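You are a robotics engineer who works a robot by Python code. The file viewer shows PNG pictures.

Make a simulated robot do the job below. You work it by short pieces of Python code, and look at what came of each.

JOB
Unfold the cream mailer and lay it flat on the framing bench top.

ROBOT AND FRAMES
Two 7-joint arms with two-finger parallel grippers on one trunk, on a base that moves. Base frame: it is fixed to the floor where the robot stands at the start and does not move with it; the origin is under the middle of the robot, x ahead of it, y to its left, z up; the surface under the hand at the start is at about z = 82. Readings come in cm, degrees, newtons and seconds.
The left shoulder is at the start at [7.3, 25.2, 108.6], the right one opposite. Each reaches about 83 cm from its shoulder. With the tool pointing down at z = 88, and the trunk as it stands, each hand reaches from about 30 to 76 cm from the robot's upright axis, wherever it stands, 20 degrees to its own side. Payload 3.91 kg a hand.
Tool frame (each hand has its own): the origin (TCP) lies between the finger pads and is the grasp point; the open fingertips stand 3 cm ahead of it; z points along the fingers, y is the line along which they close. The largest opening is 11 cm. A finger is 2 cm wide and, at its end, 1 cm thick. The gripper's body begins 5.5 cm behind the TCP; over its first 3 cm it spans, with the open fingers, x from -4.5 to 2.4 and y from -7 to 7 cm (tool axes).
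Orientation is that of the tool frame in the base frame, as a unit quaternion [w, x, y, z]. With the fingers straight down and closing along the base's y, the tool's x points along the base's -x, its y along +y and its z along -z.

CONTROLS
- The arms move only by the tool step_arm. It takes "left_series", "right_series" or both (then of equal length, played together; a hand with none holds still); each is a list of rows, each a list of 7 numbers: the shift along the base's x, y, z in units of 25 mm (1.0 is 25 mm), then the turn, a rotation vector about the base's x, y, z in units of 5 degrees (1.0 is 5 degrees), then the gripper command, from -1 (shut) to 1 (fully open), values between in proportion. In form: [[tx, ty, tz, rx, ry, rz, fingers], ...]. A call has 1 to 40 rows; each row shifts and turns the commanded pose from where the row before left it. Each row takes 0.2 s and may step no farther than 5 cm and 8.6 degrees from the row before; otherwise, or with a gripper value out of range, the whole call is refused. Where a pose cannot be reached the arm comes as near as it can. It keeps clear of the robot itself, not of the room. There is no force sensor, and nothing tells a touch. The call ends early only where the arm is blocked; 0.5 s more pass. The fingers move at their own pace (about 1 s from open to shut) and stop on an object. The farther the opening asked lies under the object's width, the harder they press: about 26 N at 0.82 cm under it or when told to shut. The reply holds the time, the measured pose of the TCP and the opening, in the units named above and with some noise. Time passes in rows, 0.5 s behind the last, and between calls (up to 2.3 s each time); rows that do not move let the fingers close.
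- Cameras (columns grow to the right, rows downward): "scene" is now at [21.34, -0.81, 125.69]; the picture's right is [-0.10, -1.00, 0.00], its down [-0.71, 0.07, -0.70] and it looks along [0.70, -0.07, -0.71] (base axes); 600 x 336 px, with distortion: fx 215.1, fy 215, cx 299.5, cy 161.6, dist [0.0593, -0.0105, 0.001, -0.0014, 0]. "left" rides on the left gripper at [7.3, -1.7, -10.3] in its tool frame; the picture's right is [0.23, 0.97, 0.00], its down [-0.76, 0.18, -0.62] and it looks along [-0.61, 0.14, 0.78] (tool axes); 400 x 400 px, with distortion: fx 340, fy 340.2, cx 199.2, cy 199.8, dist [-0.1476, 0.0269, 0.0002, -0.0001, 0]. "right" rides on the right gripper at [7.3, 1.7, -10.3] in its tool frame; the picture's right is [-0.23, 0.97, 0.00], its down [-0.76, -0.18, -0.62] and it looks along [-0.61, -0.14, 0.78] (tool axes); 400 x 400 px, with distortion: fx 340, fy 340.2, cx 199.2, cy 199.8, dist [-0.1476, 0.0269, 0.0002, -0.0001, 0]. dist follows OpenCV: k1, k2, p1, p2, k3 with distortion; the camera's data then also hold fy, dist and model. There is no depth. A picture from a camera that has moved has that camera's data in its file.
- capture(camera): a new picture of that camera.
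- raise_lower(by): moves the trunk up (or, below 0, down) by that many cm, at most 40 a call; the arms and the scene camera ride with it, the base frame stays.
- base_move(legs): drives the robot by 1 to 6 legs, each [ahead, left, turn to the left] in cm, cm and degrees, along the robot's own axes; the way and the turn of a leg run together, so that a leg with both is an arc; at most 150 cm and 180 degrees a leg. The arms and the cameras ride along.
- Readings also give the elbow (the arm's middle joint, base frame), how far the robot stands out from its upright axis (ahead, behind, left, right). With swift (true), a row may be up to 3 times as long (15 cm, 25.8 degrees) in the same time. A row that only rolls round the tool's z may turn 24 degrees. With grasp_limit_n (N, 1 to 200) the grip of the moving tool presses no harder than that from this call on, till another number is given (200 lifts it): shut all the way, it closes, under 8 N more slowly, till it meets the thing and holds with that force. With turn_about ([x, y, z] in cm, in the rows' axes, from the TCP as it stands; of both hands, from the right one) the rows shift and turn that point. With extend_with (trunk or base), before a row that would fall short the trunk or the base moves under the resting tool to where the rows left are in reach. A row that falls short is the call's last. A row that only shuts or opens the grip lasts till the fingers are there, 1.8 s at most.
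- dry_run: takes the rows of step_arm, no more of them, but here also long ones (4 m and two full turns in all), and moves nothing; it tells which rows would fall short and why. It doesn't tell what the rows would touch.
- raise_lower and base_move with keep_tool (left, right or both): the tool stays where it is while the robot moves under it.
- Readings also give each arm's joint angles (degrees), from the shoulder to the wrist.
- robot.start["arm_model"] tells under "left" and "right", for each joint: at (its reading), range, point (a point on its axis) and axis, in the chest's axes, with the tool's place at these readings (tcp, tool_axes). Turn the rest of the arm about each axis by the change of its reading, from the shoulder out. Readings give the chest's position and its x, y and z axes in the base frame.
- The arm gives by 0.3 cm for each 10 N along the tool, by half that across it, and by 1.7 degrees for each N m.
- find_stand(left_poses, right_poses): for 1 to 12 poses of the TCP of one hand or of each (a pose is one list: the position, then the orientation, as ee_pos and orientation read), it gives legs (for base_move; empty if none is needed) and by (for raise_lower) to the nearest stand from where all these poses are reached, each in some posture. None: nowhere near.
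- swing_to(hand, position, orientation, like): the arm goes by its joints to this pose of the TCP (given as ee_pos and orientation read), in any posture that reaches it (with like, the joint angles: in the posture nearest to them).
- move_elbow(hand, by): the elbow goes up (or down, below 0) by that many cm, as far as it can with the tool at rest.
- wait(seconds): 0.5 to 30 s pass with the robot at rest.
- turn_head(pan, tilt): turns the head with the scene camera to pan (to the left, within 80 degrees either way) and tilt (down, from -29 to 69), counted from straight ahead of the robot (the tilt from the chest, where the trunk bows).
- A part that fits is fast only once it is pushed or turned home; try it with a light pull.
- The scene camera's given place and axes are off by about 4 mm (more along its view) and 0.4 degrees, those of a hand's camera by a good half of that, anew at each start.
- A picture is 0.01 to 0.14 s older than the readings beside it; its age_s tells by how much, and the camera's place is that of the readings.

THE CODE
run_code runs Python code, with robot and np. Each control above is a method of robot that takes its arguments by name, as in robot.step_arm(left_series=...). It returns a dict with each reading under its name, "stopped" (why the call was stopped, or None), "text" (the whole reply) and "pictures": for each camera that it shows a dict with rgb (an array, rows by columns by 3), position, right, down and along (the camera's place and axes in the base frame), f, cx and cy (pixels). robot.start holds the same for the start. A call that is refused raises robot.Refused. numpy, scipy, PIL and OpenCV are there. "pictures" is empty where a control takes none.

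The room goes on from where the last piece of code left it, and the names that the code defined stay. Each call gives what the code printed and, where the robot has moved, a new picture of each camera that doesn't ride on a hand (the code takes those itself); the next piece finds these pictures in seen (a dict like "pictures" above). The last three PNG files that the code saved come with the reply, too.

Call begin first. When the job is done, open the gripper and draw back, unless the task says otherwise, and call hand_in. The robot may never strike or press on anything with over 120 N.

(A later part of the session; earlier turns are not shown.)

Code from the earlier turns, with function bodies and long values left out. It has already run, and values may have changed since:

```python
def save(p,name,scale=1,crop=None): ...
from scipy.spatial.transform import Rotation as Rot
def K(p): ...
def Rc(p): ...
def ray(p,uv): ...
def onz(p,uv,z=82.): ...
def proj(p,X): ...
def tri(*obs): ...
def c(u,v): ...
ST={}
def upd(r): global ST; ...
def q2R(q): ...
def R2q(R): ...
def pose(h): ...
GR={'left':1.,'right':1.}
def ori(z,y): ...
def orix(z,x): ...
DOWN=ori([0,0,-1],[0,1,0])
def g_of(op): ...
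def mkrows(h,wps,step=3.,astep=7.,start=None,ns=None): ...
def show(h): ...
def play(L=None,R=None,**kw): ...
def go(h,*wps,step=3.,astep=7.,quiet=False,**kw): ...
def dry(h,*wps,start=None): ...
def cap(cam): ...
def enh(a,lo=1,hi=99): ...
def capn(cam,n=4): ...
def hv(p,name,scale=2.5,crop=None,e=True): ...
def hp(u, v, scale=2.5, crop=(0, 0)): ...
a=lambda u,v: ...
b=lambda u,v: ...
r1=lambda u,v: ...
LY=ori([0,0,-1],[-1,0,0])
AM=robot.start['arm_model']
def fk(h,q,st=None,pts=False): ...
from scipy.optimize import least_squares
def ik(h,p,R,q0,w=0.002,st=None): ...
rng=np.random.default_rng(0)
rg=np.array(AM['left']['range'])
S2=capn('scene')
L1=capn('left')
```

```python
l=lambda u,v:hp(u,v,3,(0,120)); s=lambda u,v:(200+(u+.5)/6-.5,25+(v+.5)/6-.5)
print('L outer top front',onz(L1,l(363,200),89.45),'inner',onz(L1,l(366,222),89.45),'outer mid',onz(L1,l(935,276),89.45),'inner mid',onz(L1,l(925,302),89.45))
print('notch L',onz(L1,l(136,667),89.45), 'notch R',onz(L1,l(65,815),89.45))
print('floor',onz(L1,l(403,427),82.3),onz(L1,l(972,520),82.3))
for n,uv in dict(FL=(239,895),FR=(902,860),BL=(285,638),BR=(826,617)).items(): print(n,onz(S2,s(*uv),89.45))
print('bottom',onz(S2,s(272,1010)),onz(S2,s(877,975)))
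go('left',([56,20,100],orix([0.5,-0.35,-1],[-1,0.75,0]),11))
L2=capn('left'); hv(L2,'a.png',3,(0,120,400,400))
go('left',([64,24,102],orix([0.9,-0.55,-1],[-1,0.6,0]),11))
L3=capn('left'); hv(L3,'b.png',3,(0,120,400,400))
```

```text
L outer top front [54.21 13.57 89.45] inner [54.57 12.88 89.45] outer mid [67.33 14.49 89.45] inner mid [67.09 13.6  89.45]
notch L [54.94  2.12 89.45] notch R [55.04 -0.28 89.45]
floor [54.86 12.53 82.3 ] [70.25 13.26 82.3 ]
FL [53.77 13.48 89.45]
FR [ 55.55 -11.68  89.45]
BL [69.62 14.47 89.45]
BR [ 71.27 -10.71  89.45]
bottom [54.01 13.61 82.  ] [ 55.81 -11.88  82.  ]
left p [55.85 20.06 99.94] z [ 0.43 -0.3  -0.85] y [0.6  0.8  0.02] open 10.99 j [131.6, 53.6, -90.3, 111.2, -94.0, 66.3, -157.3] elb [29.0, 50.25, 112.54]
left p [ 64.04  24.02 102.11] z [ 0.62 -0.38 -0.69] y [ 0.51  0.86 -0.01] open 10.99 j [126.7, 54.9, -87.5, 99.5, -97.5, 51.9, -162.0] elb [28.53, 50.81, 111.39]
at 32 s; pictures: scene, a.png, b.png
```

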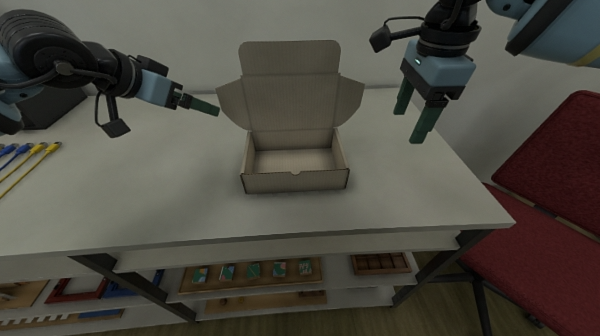

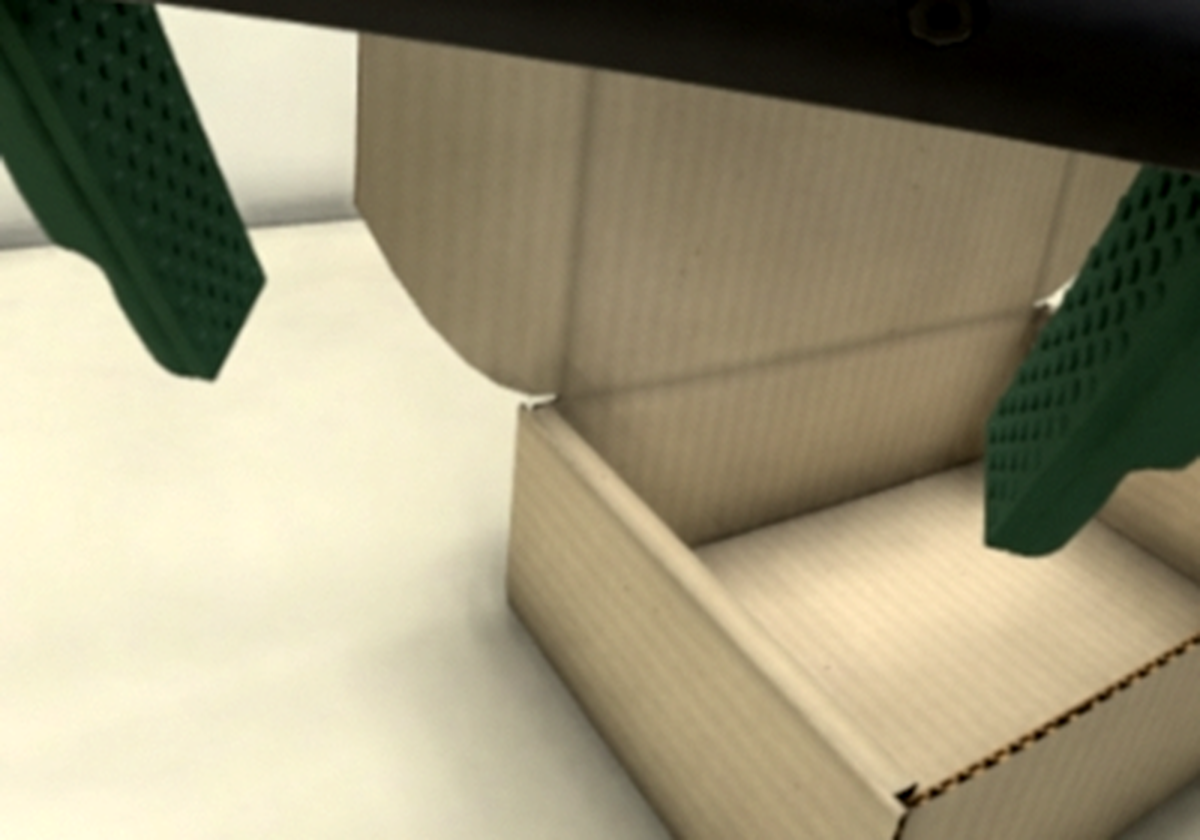

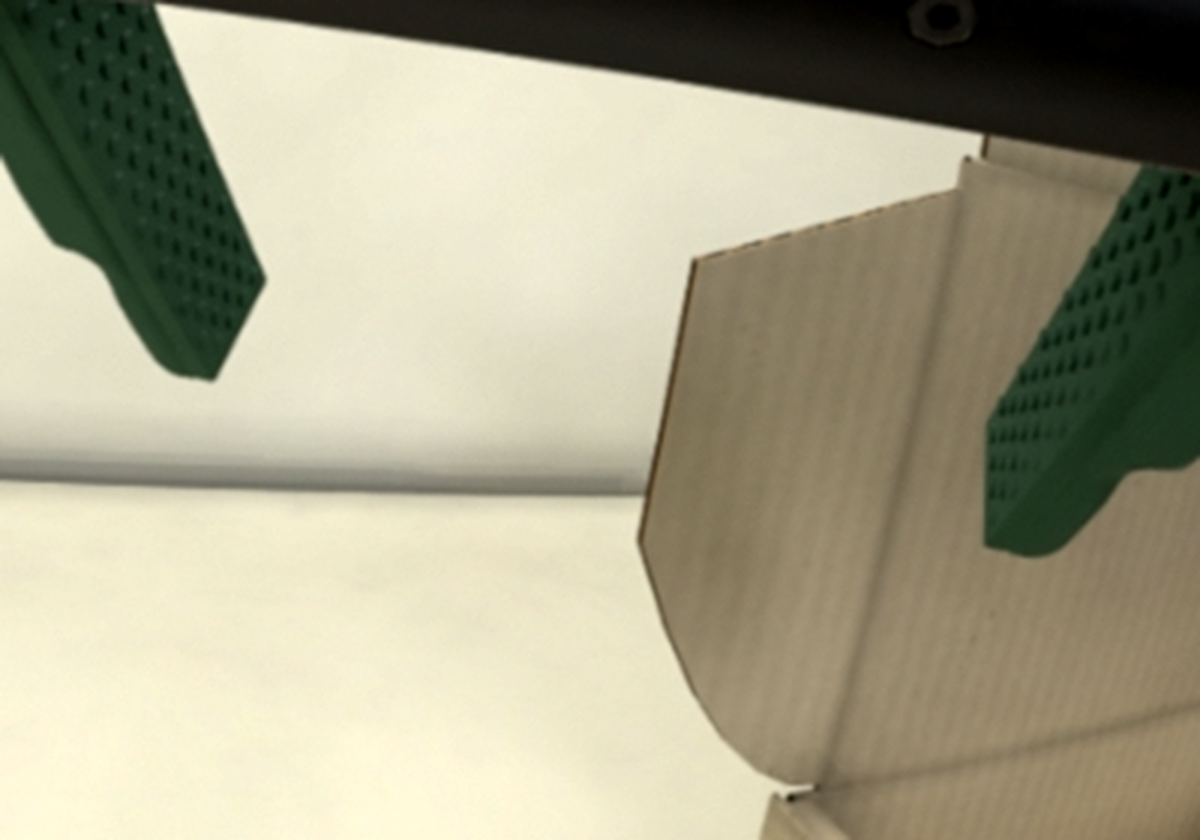

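```python
print('lid top L',tri((L3,l(967,157)),(S2,s(242,295))))
print('wing top',tri((L3,l(693,260)),(S2,s(90,377))))
print('wing low',tri((L3,l(639,541)),(S2,s(130,512)),(L2,l(355,203))))
print('BL top',tri((L3,l(774,794)),(S2,s(285,638)),(L2,l(521,404))))
print('FL top',tri((L1,l(363,200)),(L2,l(900,808))))
print('speck lid',tri((L3,l(992,613)),(L2,l(697,257))))
print('floor speck',tri((L1,l(683,733)),(L2,l(829,667))))
print('BL bottom',onz(L2,l(507,598),82), onz(L2,l(507,598),81.5))
print('bench back',onz(L3,l(5,482)),onz(L3,l(640,495)),onz(L2,l(5,248)),onz(L2,l(350,222)))
print('bench front',onz(L1,l(5,412)),onz(L1,l(280,28)))
```

```text
lid top L (array([ 70.04,  13.39, 105.09]), [0.06, 0.06])
wing top (array([ 69.68,  19.81, 102.03]), [0.1, 0.1])
wing low (array([69.64, 19.87, 96.34]), [0.07, 0.32, 0.26])
BL top (array([70.19, 14.63, 89.45]), [0.08, 0.35, 0.3])
FL top (array([54.32, 13.56, 89.51]), [0.09, 0.09])
speck lid (array([69.79,  9.58, 94.28]), [0.04, 0.04])
floor speck (array([63.8 ,  6.23, 82.17]), [0.09, 0.09])
BL bottom [70.69 14.57 82.  ] [71.24 14.33 81.5 ]
bench back [105.67  36.38  82.  ] [108.35  -0.22  82.  ] [107.15  31.91  82.  ] [107.8  11.2  82. ]
bench front [43.48 10.06 82.  ] [42.16 30.92 82.  ]
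at 32 s; pictures: none, as the robot has not moved
```

```python
BO=np.array([63.0,1.73,82.]); BR=Rot.from_euler('z',3.7,degrees=True)
def B(u,v,w): return BO+BR.apply([u,v,w])
def toB(p): return BR.inv().apply(np.array(p)-BO)
def tip(h):
    p,R=pose(h); return p+R.apply([0,0,3])
def T(t,R): return np.array(t)-R.apply([0,0,3])
RLh=BR*ori([0.08,-0.08,-1],[0,1,0])
go('left',([56,18,104],RLh,0),(T(B(0,5,13),RLh),RLh),(T(B(1,5,4),RLh),RLh))
go('left',(T(B(1,5,1.2),RLh),RLh),step=1)
def nudge(h,d,rv=(0,0,0),n=1,**kw):
    rows=[[*(np.array(d,float)/n/2.5).tolist(),*(np.array(rv,float)/n/5).tolist(),GR[h]]]*n
    return play(**{('L' if h=='left' else 'R'):rows},**kw)
print(toB(tip('left')))
for i in range(6):
    nudge('left',[0,0,-.2]); print(i,toB(tip('left')),ST['left_ee_pos'])
L4=capn('left'); hv(L4,'a.png',3,(0,120,400,400))
```

```text
left p [63.52  6.91 88.96] z [ 0.09 -0.07 -0.99] y [-0.06  1.   -0.07] open 0.01 j [123.7, 13.9, -97.3, 65.4, -86.0, 79.0, -125.2] elb [40.43, 30.31, 110.06]
left p [63.34  7.   86.18] z [ 0.09 -0.07 -0.99] y [-0.06  1.   -0.07] open 0.01 j [121.3, 14.0, -98.2, 65.6, -87.6, 76.7, -124.9] elb [40.48, 30.46, 108.84]
[0.93 5.01 1.2 ]
0 [1.08 5.09 1.23] [63.5, 7.1, 86.21]
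1 [1.   5.13 0.8 ] [63.42, 7.13, 85.78]
2 [1.08 5.1  0.67] [63.5, 7.11, 85.65]
3 [0.98 5.13 0.48] [63.4, 7.13, 85.46]
4 [1.04 5.1  0.51] [63.46, 7.11, 85.49]
5 [1.04 5.1  0.48] [63.46, 7.11, 85.46]
at 40 s; pictures: scene, a.png
```

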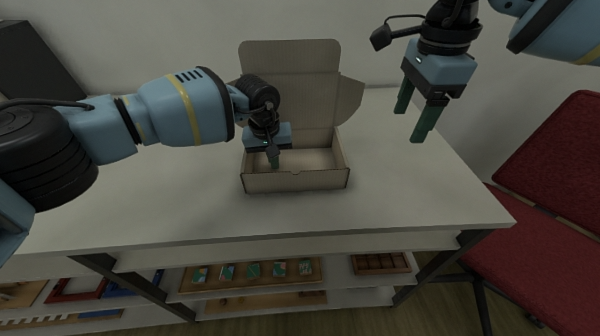

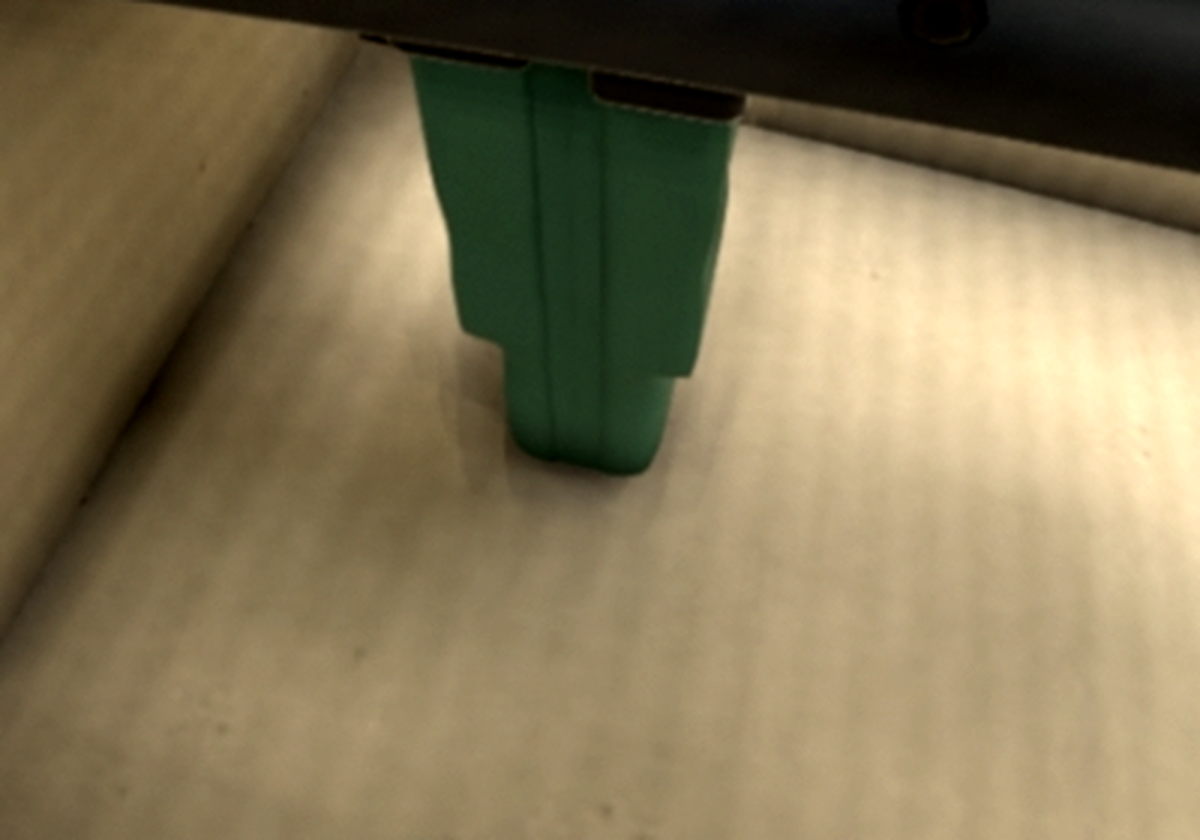

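```python
RRh=BR*ori([0.0,0.25,-1],[0,1,0])
go('right',([54,-14,102],RRh,0),(T(B(-5.5,-7.5,10),RRh),RRh))
go('right',(T(B(-5.8,-7.5,6.0),RRh),RRh),step=1.5)
print(toB(tip('right')),toB(tip('left')))
R4=capn('right'); hv(R4,'a.png',3,(0,120,400,400))
```

```text
right p [58.07 -6.9  94.9 ] z [-0.02  0.24 -0.97] y [-0.07  0.97  0.24] open 0.01 j [122.1, 22.7, -84.0, 79.3, -81.3, 85.6, -127.0] elb [39.31, -35.25, 109.69]
right p [57.79 -6.75 90.83] z [-0.02  0.24 -0.97] y [-0.06  0.97  0.24] open 0.01 j [118.5, 23.3, -85.4, 80.6, -84.1, 82.2, -127.0] elb [39.16, -35.8, 107.34]
[-5.76 -7.4   5.92] [1.05 5.1  0.47]
at 45 s; pictures: scene, a.png
```

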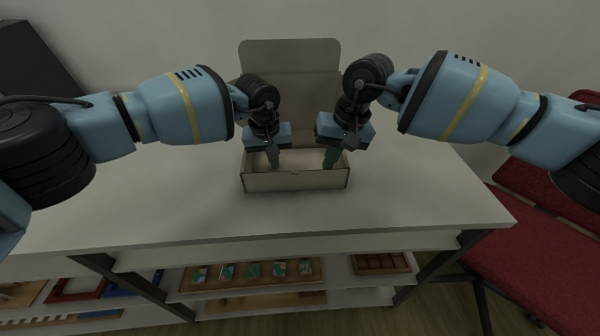

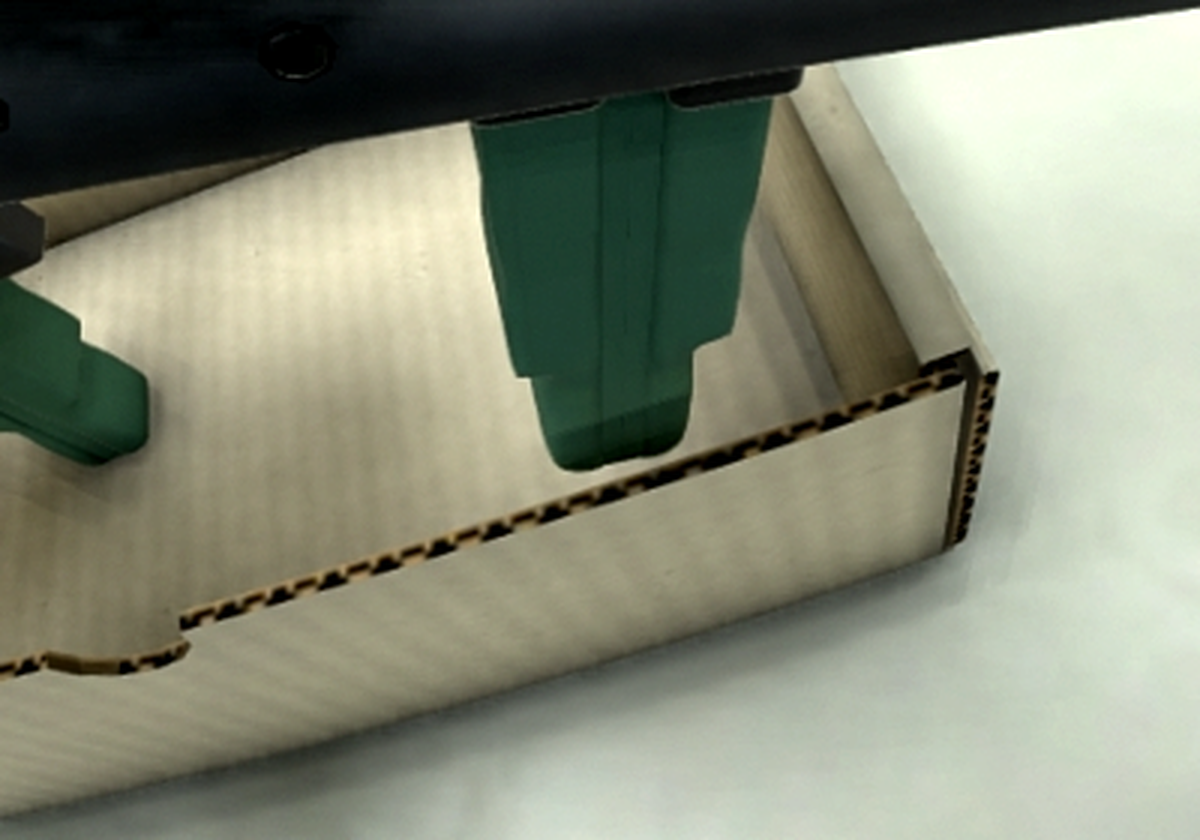

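```python
def avg(h,n=5):
    ps=[];qs=[]
    for i in range(n):
        r=robot.capture(camera='scene') if False else robot.wait(seconds=0.5)
        upd(r); ps.append(tip(h))
    return np.mean(ps,0)
t0=toB(avg('right',3)); cmd=t0.copy(); print(t0)
for i in range(8):
    d=np.array([-.2,0,0]); nudge('right',BR.apply(d)); cmd+=d
    t=toB(tip('right')); print(i,'cmd',cmd,'lag',t-cmd,'left',toB(tip('left')))
    if t[0]-cmd[0]>0.35: break
R5=capn('right'); hv(R5,'a.png',3,(0,120,400,400))
```

```text
[-5.76 -7.38  5.97]
0 cmd [-5.96 -7.38  5.97] lag [-0.03 -0.09 -0.09] left [1.05 5.1  0.47]
1 cmd [-6.16 -7.38  5.97] lag [-0.05 -0.15  0.03] left [1.05 5.1  0.47]
2 cmd [-6.36 -7.38  5.97] lag [ 0.02  0.01 -0.01] left [1.05 5.1  0.47]
3 cmd [-6.56 -7.38  5.97] lag [-0.03 -0.11  0.08] left [1.05 5.1  0.47]
4 cmd [-6.76 -7.38  5.97] lag [-0.14  0.03 -0.07] left [1.05 5.09 0.47]
5 cmd [-6.96 -7.38  5.97] lag [-0.02 -0.01 -0.07] left [1.05 5.09 0.47]
6 cmd [-7.16 -7.38  5.97] lag [ 0.13 -0.03 -0.15] left [1.05 5.09 0.47]
7 cmd [-7.36 -7.38  5.97] lag [-0.09 -0.03 -0.1 ] left [1.   5.07 0.48]
at 51 s; pictures: scene, a.png
```

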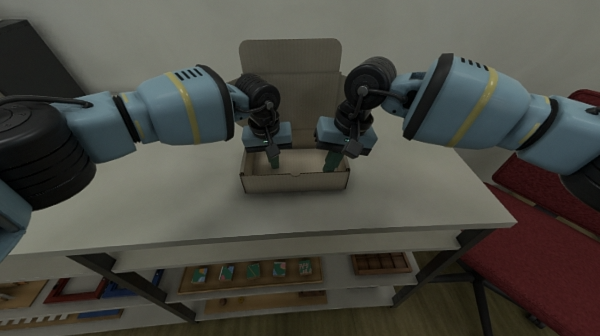

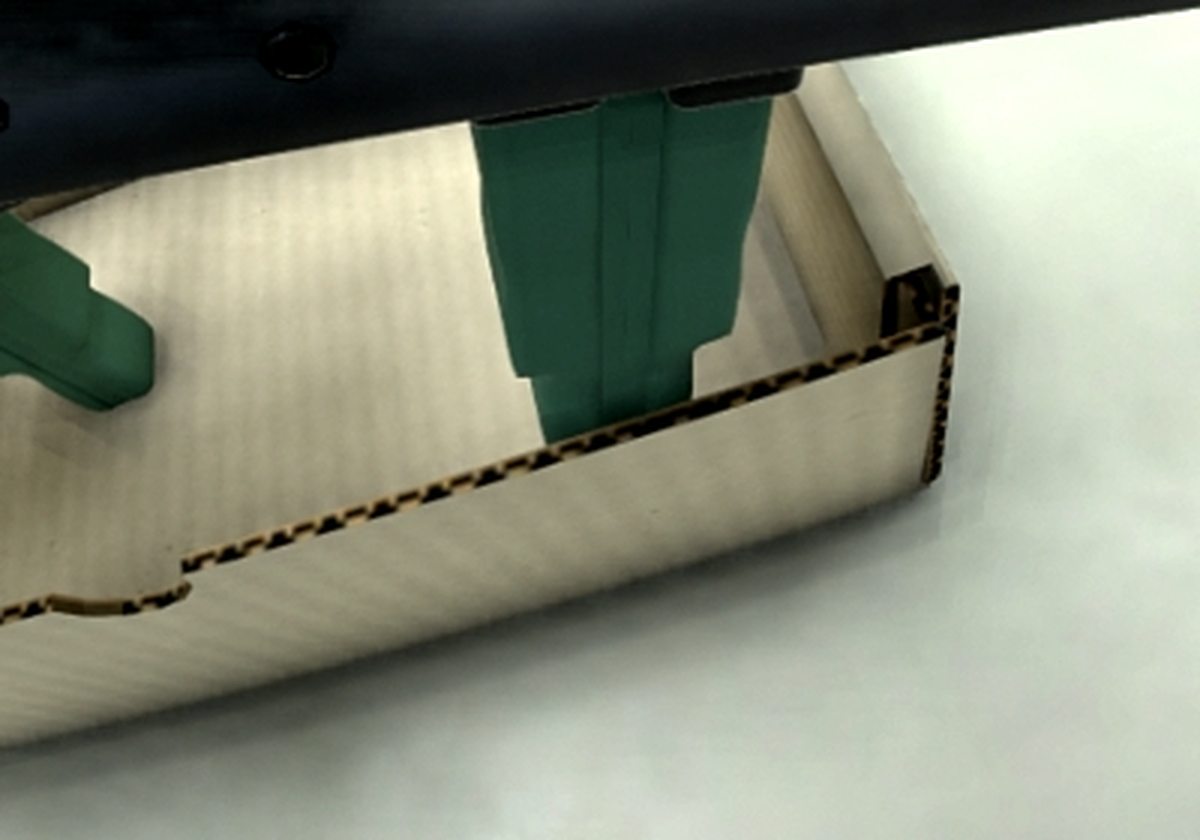

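```python
for i in range(5):
    d=np.array([-.2,0,0]); nudge('right',BR.apply(d)); cmd+=d
    t=toB(tip('right')); print(i,'cmd',cmd,'lag',t-cmd,'left',toB(tip('left')))
    if t[0]-cmd[0]>0.35: break
R5=capn('right'); hv(R5,'a.png',3,(0,120,400,400))
L5=capn('left'); hv(L5,'b.png',3,(0,120,400,400))
```

```text
0 cmd [-7.56 -7.38  5.97] lag [ 0.06 -0.03 -0.05] left [0.86 5.02 0.4 ]
1 cmd [-7.76 -7.38  5.97] lag [-0.04 -0.04 -0.1 ] left [0.85 5.03 0.4 ]
2 cmd [-7.96 -7.38  5.97] lag [-0.1   0.02 -0.06] left [0.85 5.05 0.4 ]
3 cmd [-8.16 -7.38  5.97] lag [ 0.04  0.04 -0.28] left [0.85 5.06 0.39]
4 cmd [-8.36 -7.38  5.97] lag [ 0.01  0.12 -0.02] left [0.85 5.07 0.39]
at 54 s; pictures: scene, a.png, b.png
```

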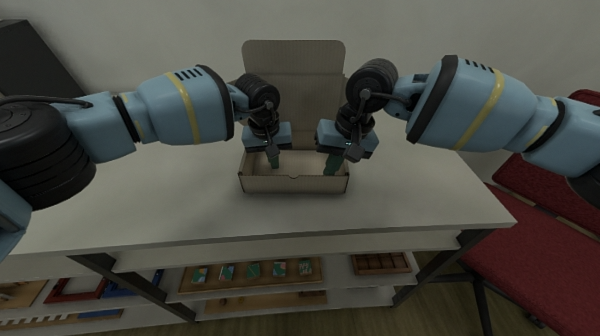

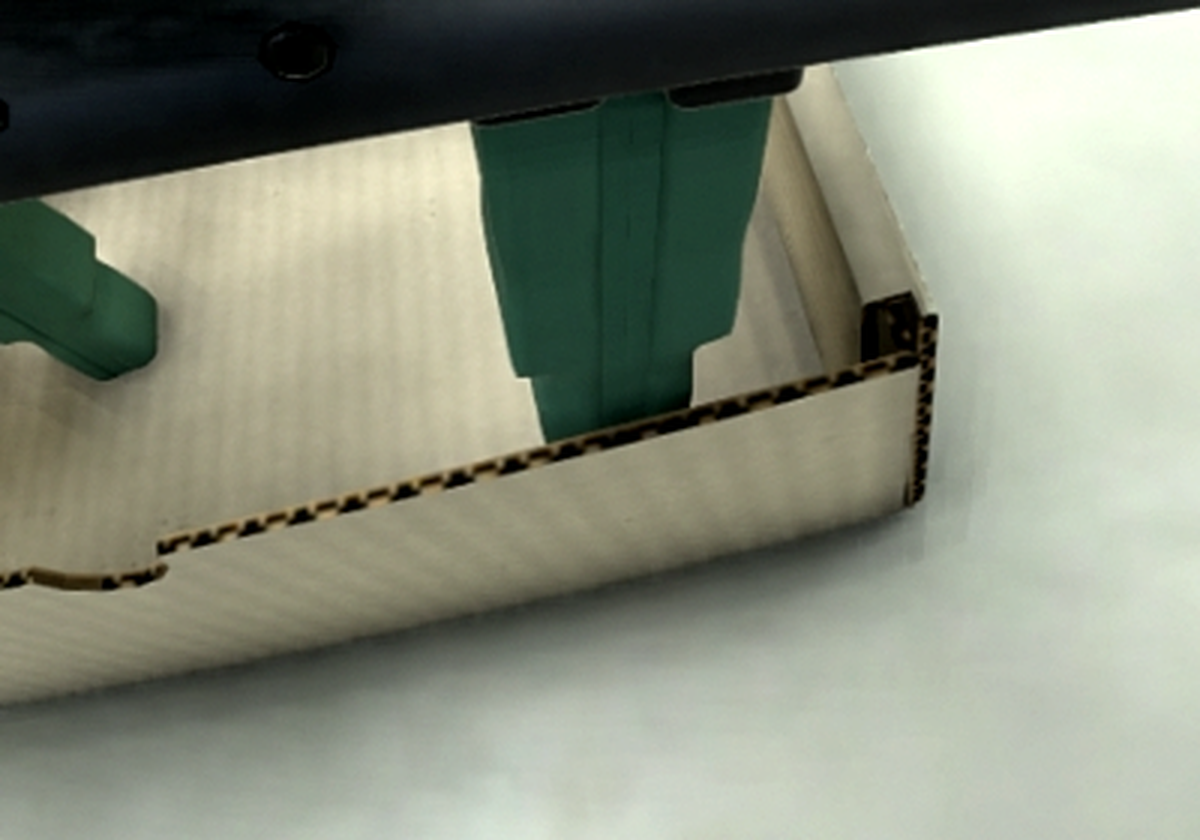

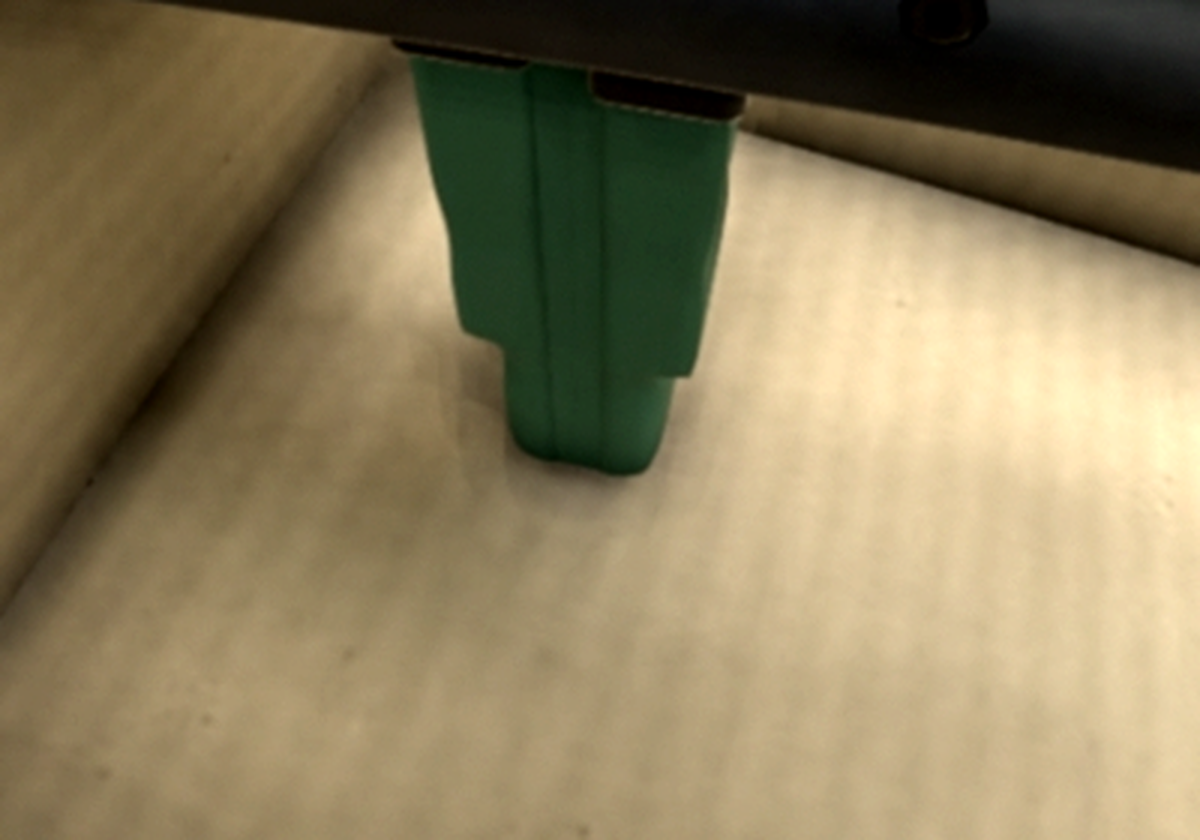

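```python
nudge('right',BR.apply([1.5,0,0]),n=2)
R6=capn('right'); hv(R6,'a.png',3,(0,120,400,400))
nudge('right',[0,0,5],n=3)
go('right',([60,-12.5,95.5],DOWN,5))
R7=capn('right'); hv(R7,'b.png',3,(0,120,400,400))
```

```text
right p [ 59.99 -12.58  95.48] z [ 0.    0.01 -1.  ] y [0.   1.   0.01] open 5.05 j [125.8, 22.4, -87.8, 74.7, -86.4, 95.0, -127.4] elb [39.42, -35.43, 111.49]
at 58 s; pictures: scene, a.png, b.png
```

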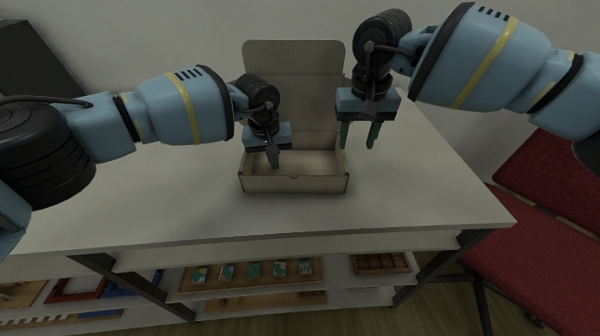

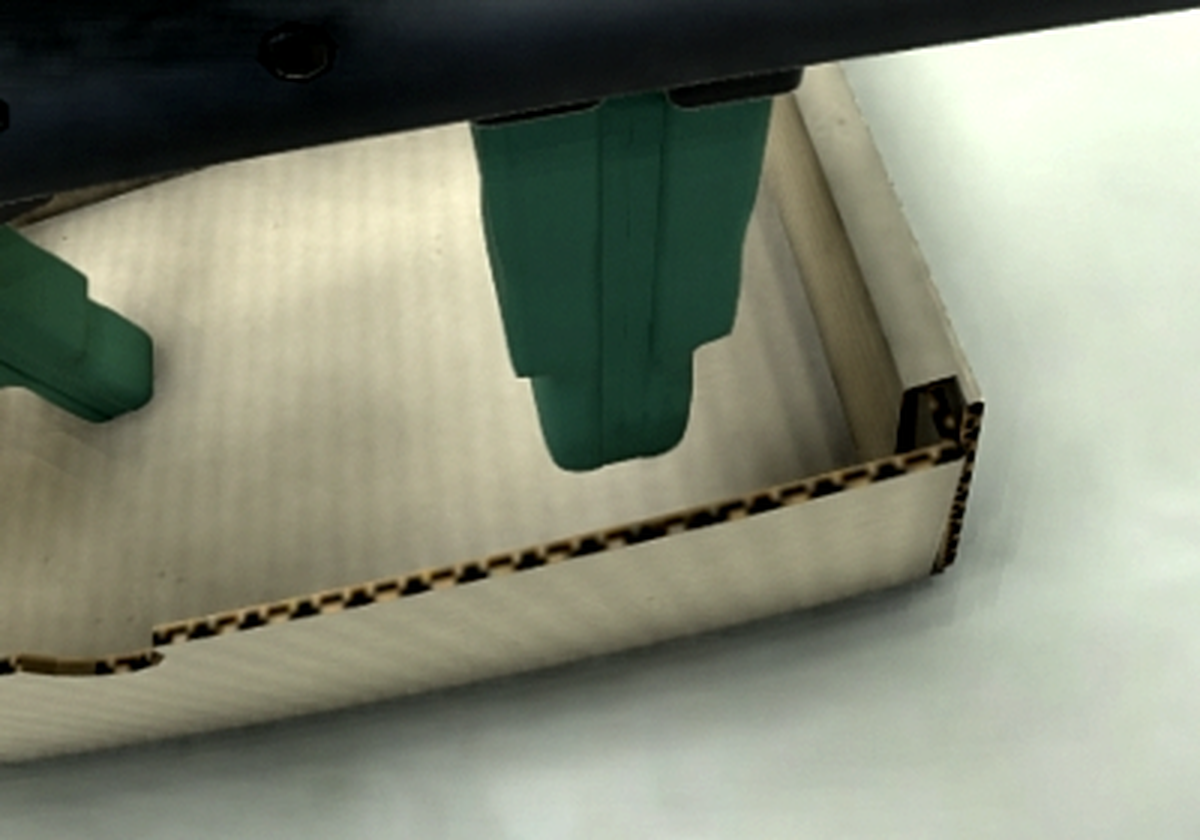

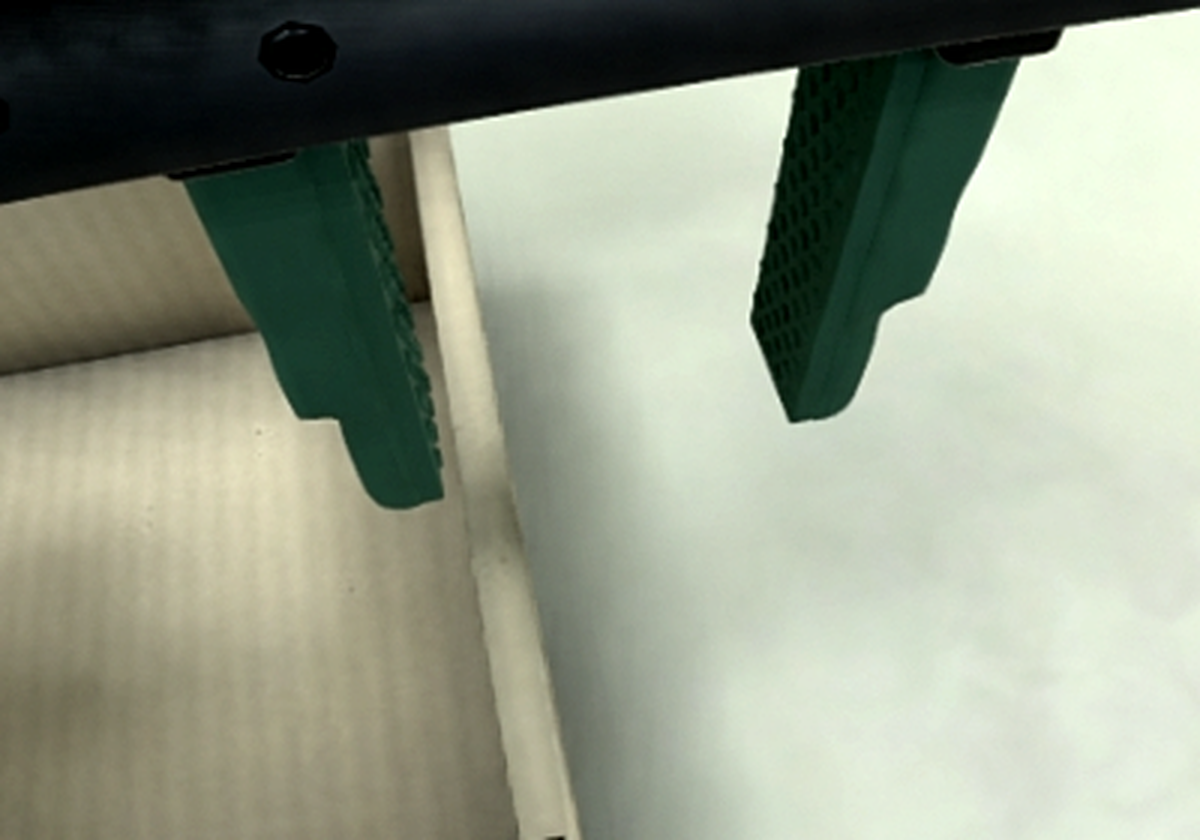

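```python
p1,p2=onz(R7,l(448,127),89.45),onz(R7,l(577,838),89.45); print(p1,p2,onz(R7,l(410,133),89.45),onz(R7,l(518,838),89.45))
fc=onz(R6,l(983,402),89.45); print('front corner',fc, 'before',onz(R4,l(998,372),89.45))
yaw=np.degrees(np.arctan2(p1[1]-p2[1],p1[0]-p2[0])); print(yaw)
print('front wall top',onz(R6,l(157,628),89.4),onz(R6,l(955,445),89.4))
```

```text
[ 69.42 -11.12  89.45] [ 54.74 -10.87  89.45] [ 69.44 -10.25  89.45] [ 54.93 -10.03  89.45]
front corner [ 54.38 -10.89  89.45] before [ 55.9  -11.23  89.45]
-0.9788466952863072
front wall top [54.12  0.24 89.4 ] [ 53.97 -10.39  89.4 ]
at 58 s; pictures: none, as the robot has not moved
```

```python
BO=np.array([62.55,1.4,82.]); BR=Rot.from_euler('z',-0.9,degrees=True)
nudge('left',[0,0,-.4]); print('left',toB(tip('left')))
RD=BR*DOWN
go('right',(T(B(1,-12,10),RD),RD,3),(T(B(1,-12,6.3),RD),RD,3),step=1.5)
cmd=np.array([1,-12,6.3]); print(toB(tip('right')))
R8=capn('right'); hv(R8,'a.png',3,(0,120,400,400))
for i in range(9):
    d=np.array([0,-.2 if i else -.8,0]); nudge('right',BR.apply(d)); cmd+=d
    t=toB(tip('right')); print(i,'cmd',cmd,'lag',t-cmd,'left',toB(tip('left')),ST['right_opening'])
    if t[1]-cmd[1]>0.4: break
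R9=capn('right'); hv(R9,'b.png',3,(0,120,400,400))
```

```text
left [0.99 5.46 0.34]
right p [ 63.39 -10.61  91.2 ] z [-0. -0. -1.] y [ 0.02  1.   -0.  ] open 3.04 j [122.1, 14.7, -89.6, 61.4, -89.2, 91.5, -132.2] elb [40.46, -30.54, 109.41]
[  1.02 -12.01   6.2 ]
0 cmd [  1.  -12.8   6.3] lag [ 0.03 -0.11 -0.08] left [0.99 5.47 0.34] 3.04
1 cmd [  1.  -13.    6.3] lag [-0.05 -0.02 -0.12] left [1.   5.46 0.34] 3.04
2 cmd [  1.  -13.2   6.3] lag [ 0.01  0.22 -0.07] left [1.   5.46 0.34] 3.09
3 cmd [  1.  -13.4   6.3] lag [ 0.    0.38 -0.07] left [1.   5.46 0.34] 3.13
4 cmd [  1.  -13.6   6.3] lag [ 0.05  0.43 -0.27] left [1.03 5.42 0.34] 3.15
at 62 s; pictures: scene, a.png, b.png
```

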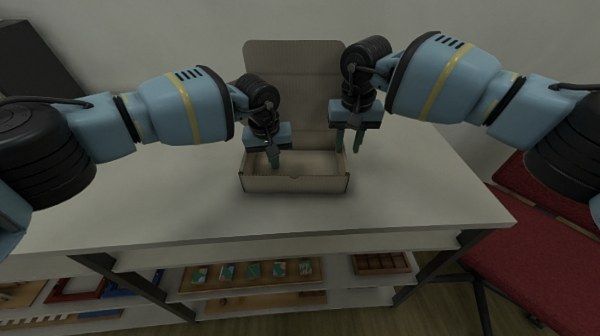

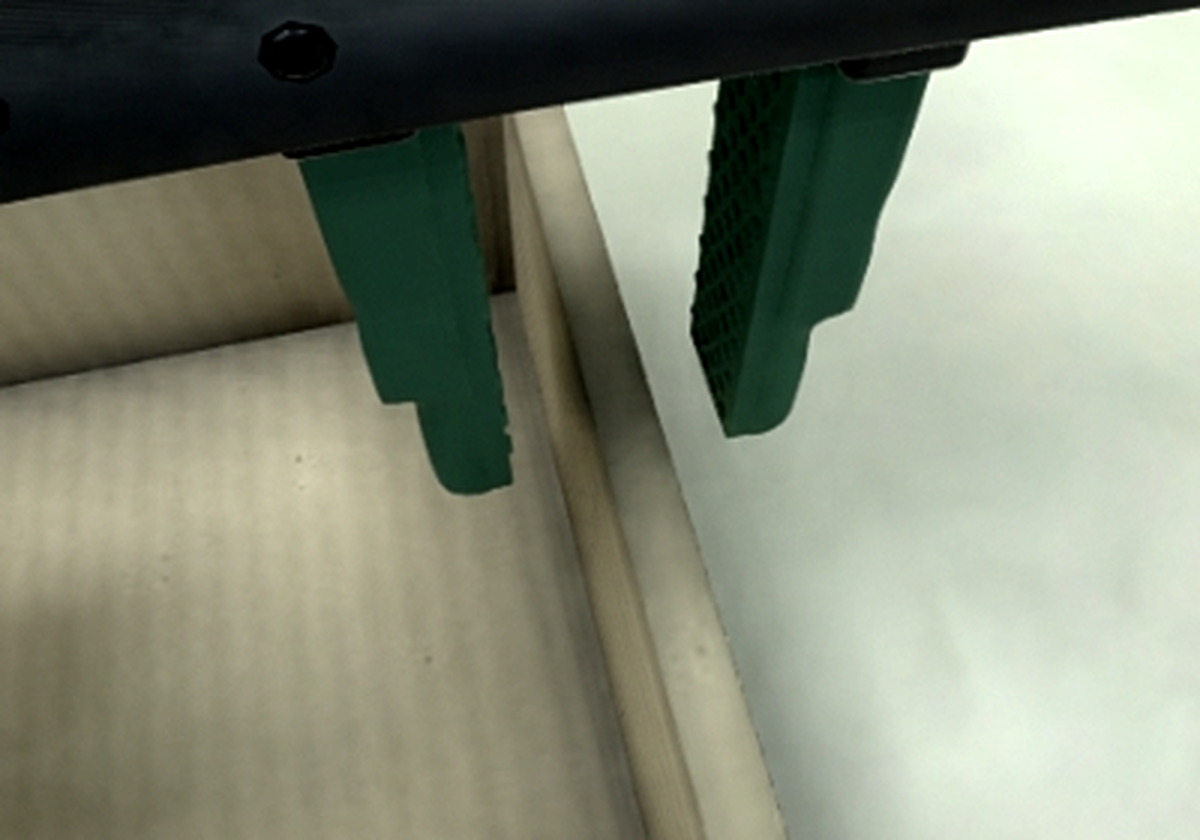

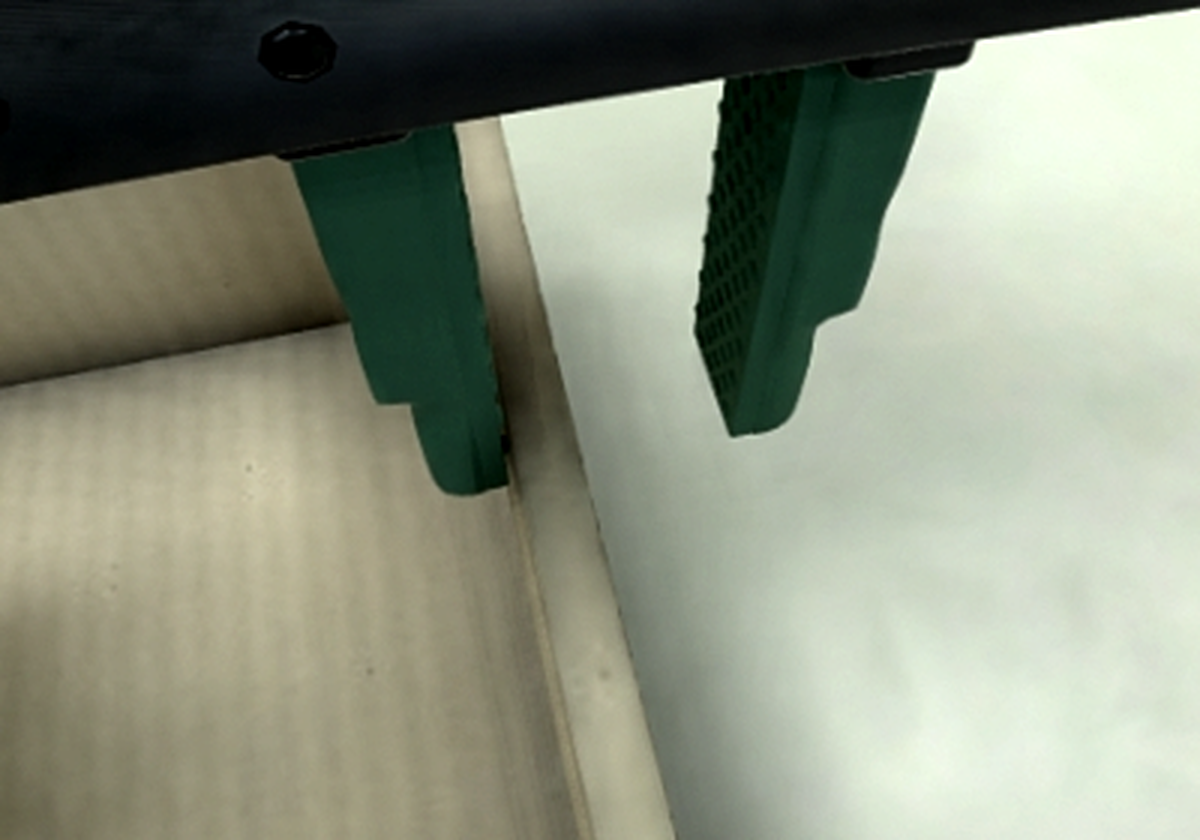

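```python
def strip(ps,name,crop,scale=3,e=True):
    ims=[p['rgb'][::-1,::-1][crop[1]:crop[3],crop[0]:crop[2]] for p in ps]
    a=np.concatenate(ims,1); save(enh(a) if e else a,name,scale)
d=np.array([0,.9,0]); nudge('right',BR.apply(d)); cmd+=d
d=np.array([0,0,-1.3]); nudge('right',BR.apply(d)); cmd+=d
d=np.array([0,-.65,0]); nudge('right',BR.apply(d)); cmd+=d
t=toB(tip('right')); print('cmd',cmd,'lag',t-cmd,ST['right_opening'])
ps=[capn('right',2)]
for i in range(4):
    d=np.array([0,0,.3]); nudge('right',BR.apply(d)); cmd+=d
    t=toB(tip('right')); print(i,'cmd',cmd,'lag',t-cmd,'left',toB(tip('left')),ST['right_opening'])
    ps.append(capn('right',2))
strip(ps,'a.png',(130,140,250,400),2.5)
```

```text
cmd [  1.   -13.35   5.  ] lag [ 0.12  0.27 -0.16] 3.11
0 cmd [  1.   -13.35   5.3 ] lag [ 0.14  0.3  -0.21] left [1.03 5.41 0.34] 3.15
1 cmd [  1.   -13.35   5.6 ] lag [-0.06  0.2  -0.17] left [0.96 5.47 0.33] 3.15
2 cmd [  1.   -13.35   5.9 ] lag [ 0.03  0.21 -0.2 ] left [0.96 5.46 0.33] 3.14
3 cmd [  1.   -13.35   6.2 ] lag [-0.03  0.29 -0.23] left [0.96 5.45 0.33] 3.08
at 67 s; pictures: scene, a.png
```

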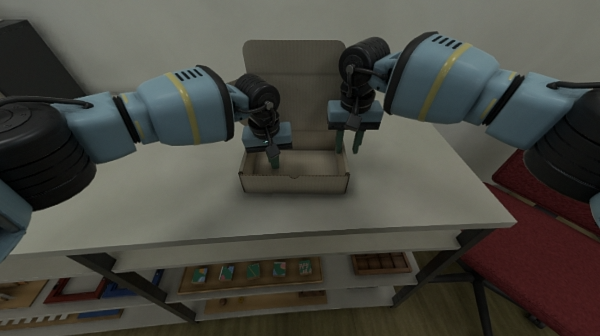

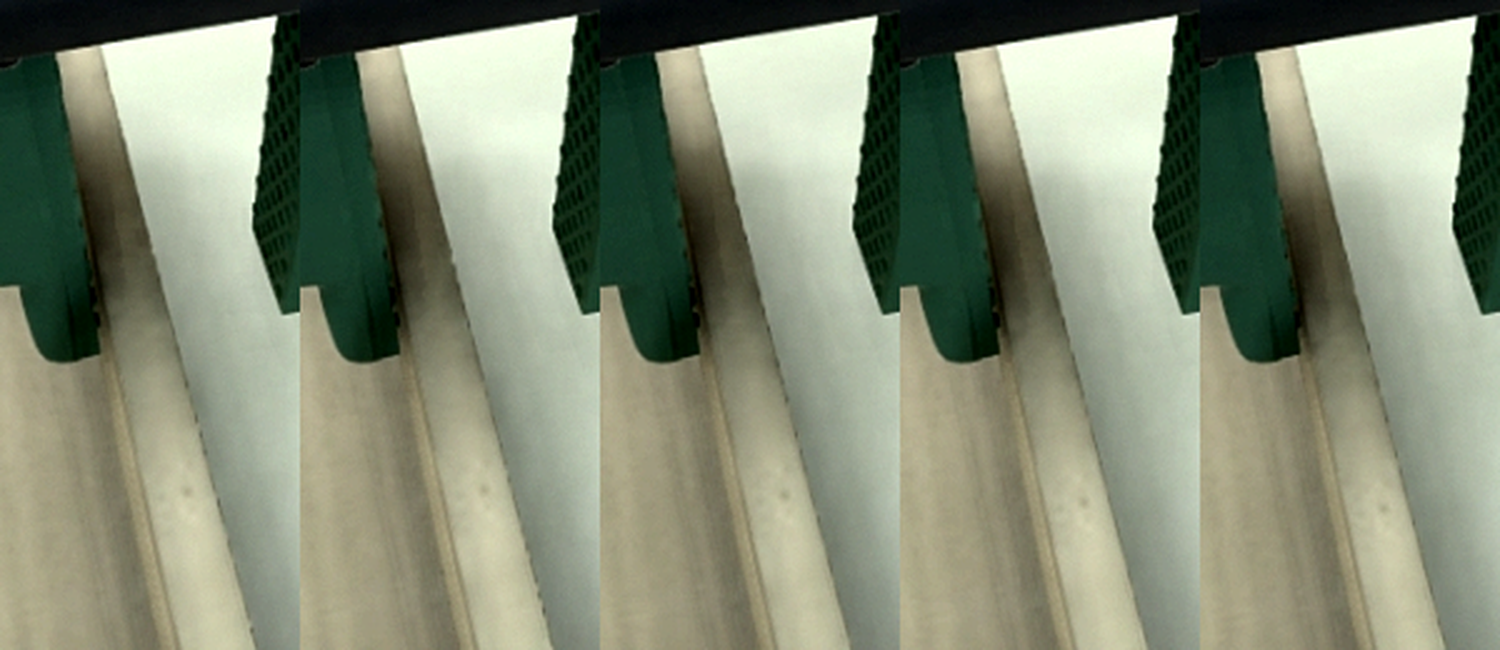

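```python
S3=capn('scene'); save(enh(S3['rgb'][110:210,220:380]),'s.png',7)
L6=capn('left'); hv(L6,'b.png',3,(0,120,400,400))
R10=capn('right'); hv(R10,'a.png',3,(0,120,400,400))
```

```text
at 67 s; pictures: s.png, b.png, a.png
```

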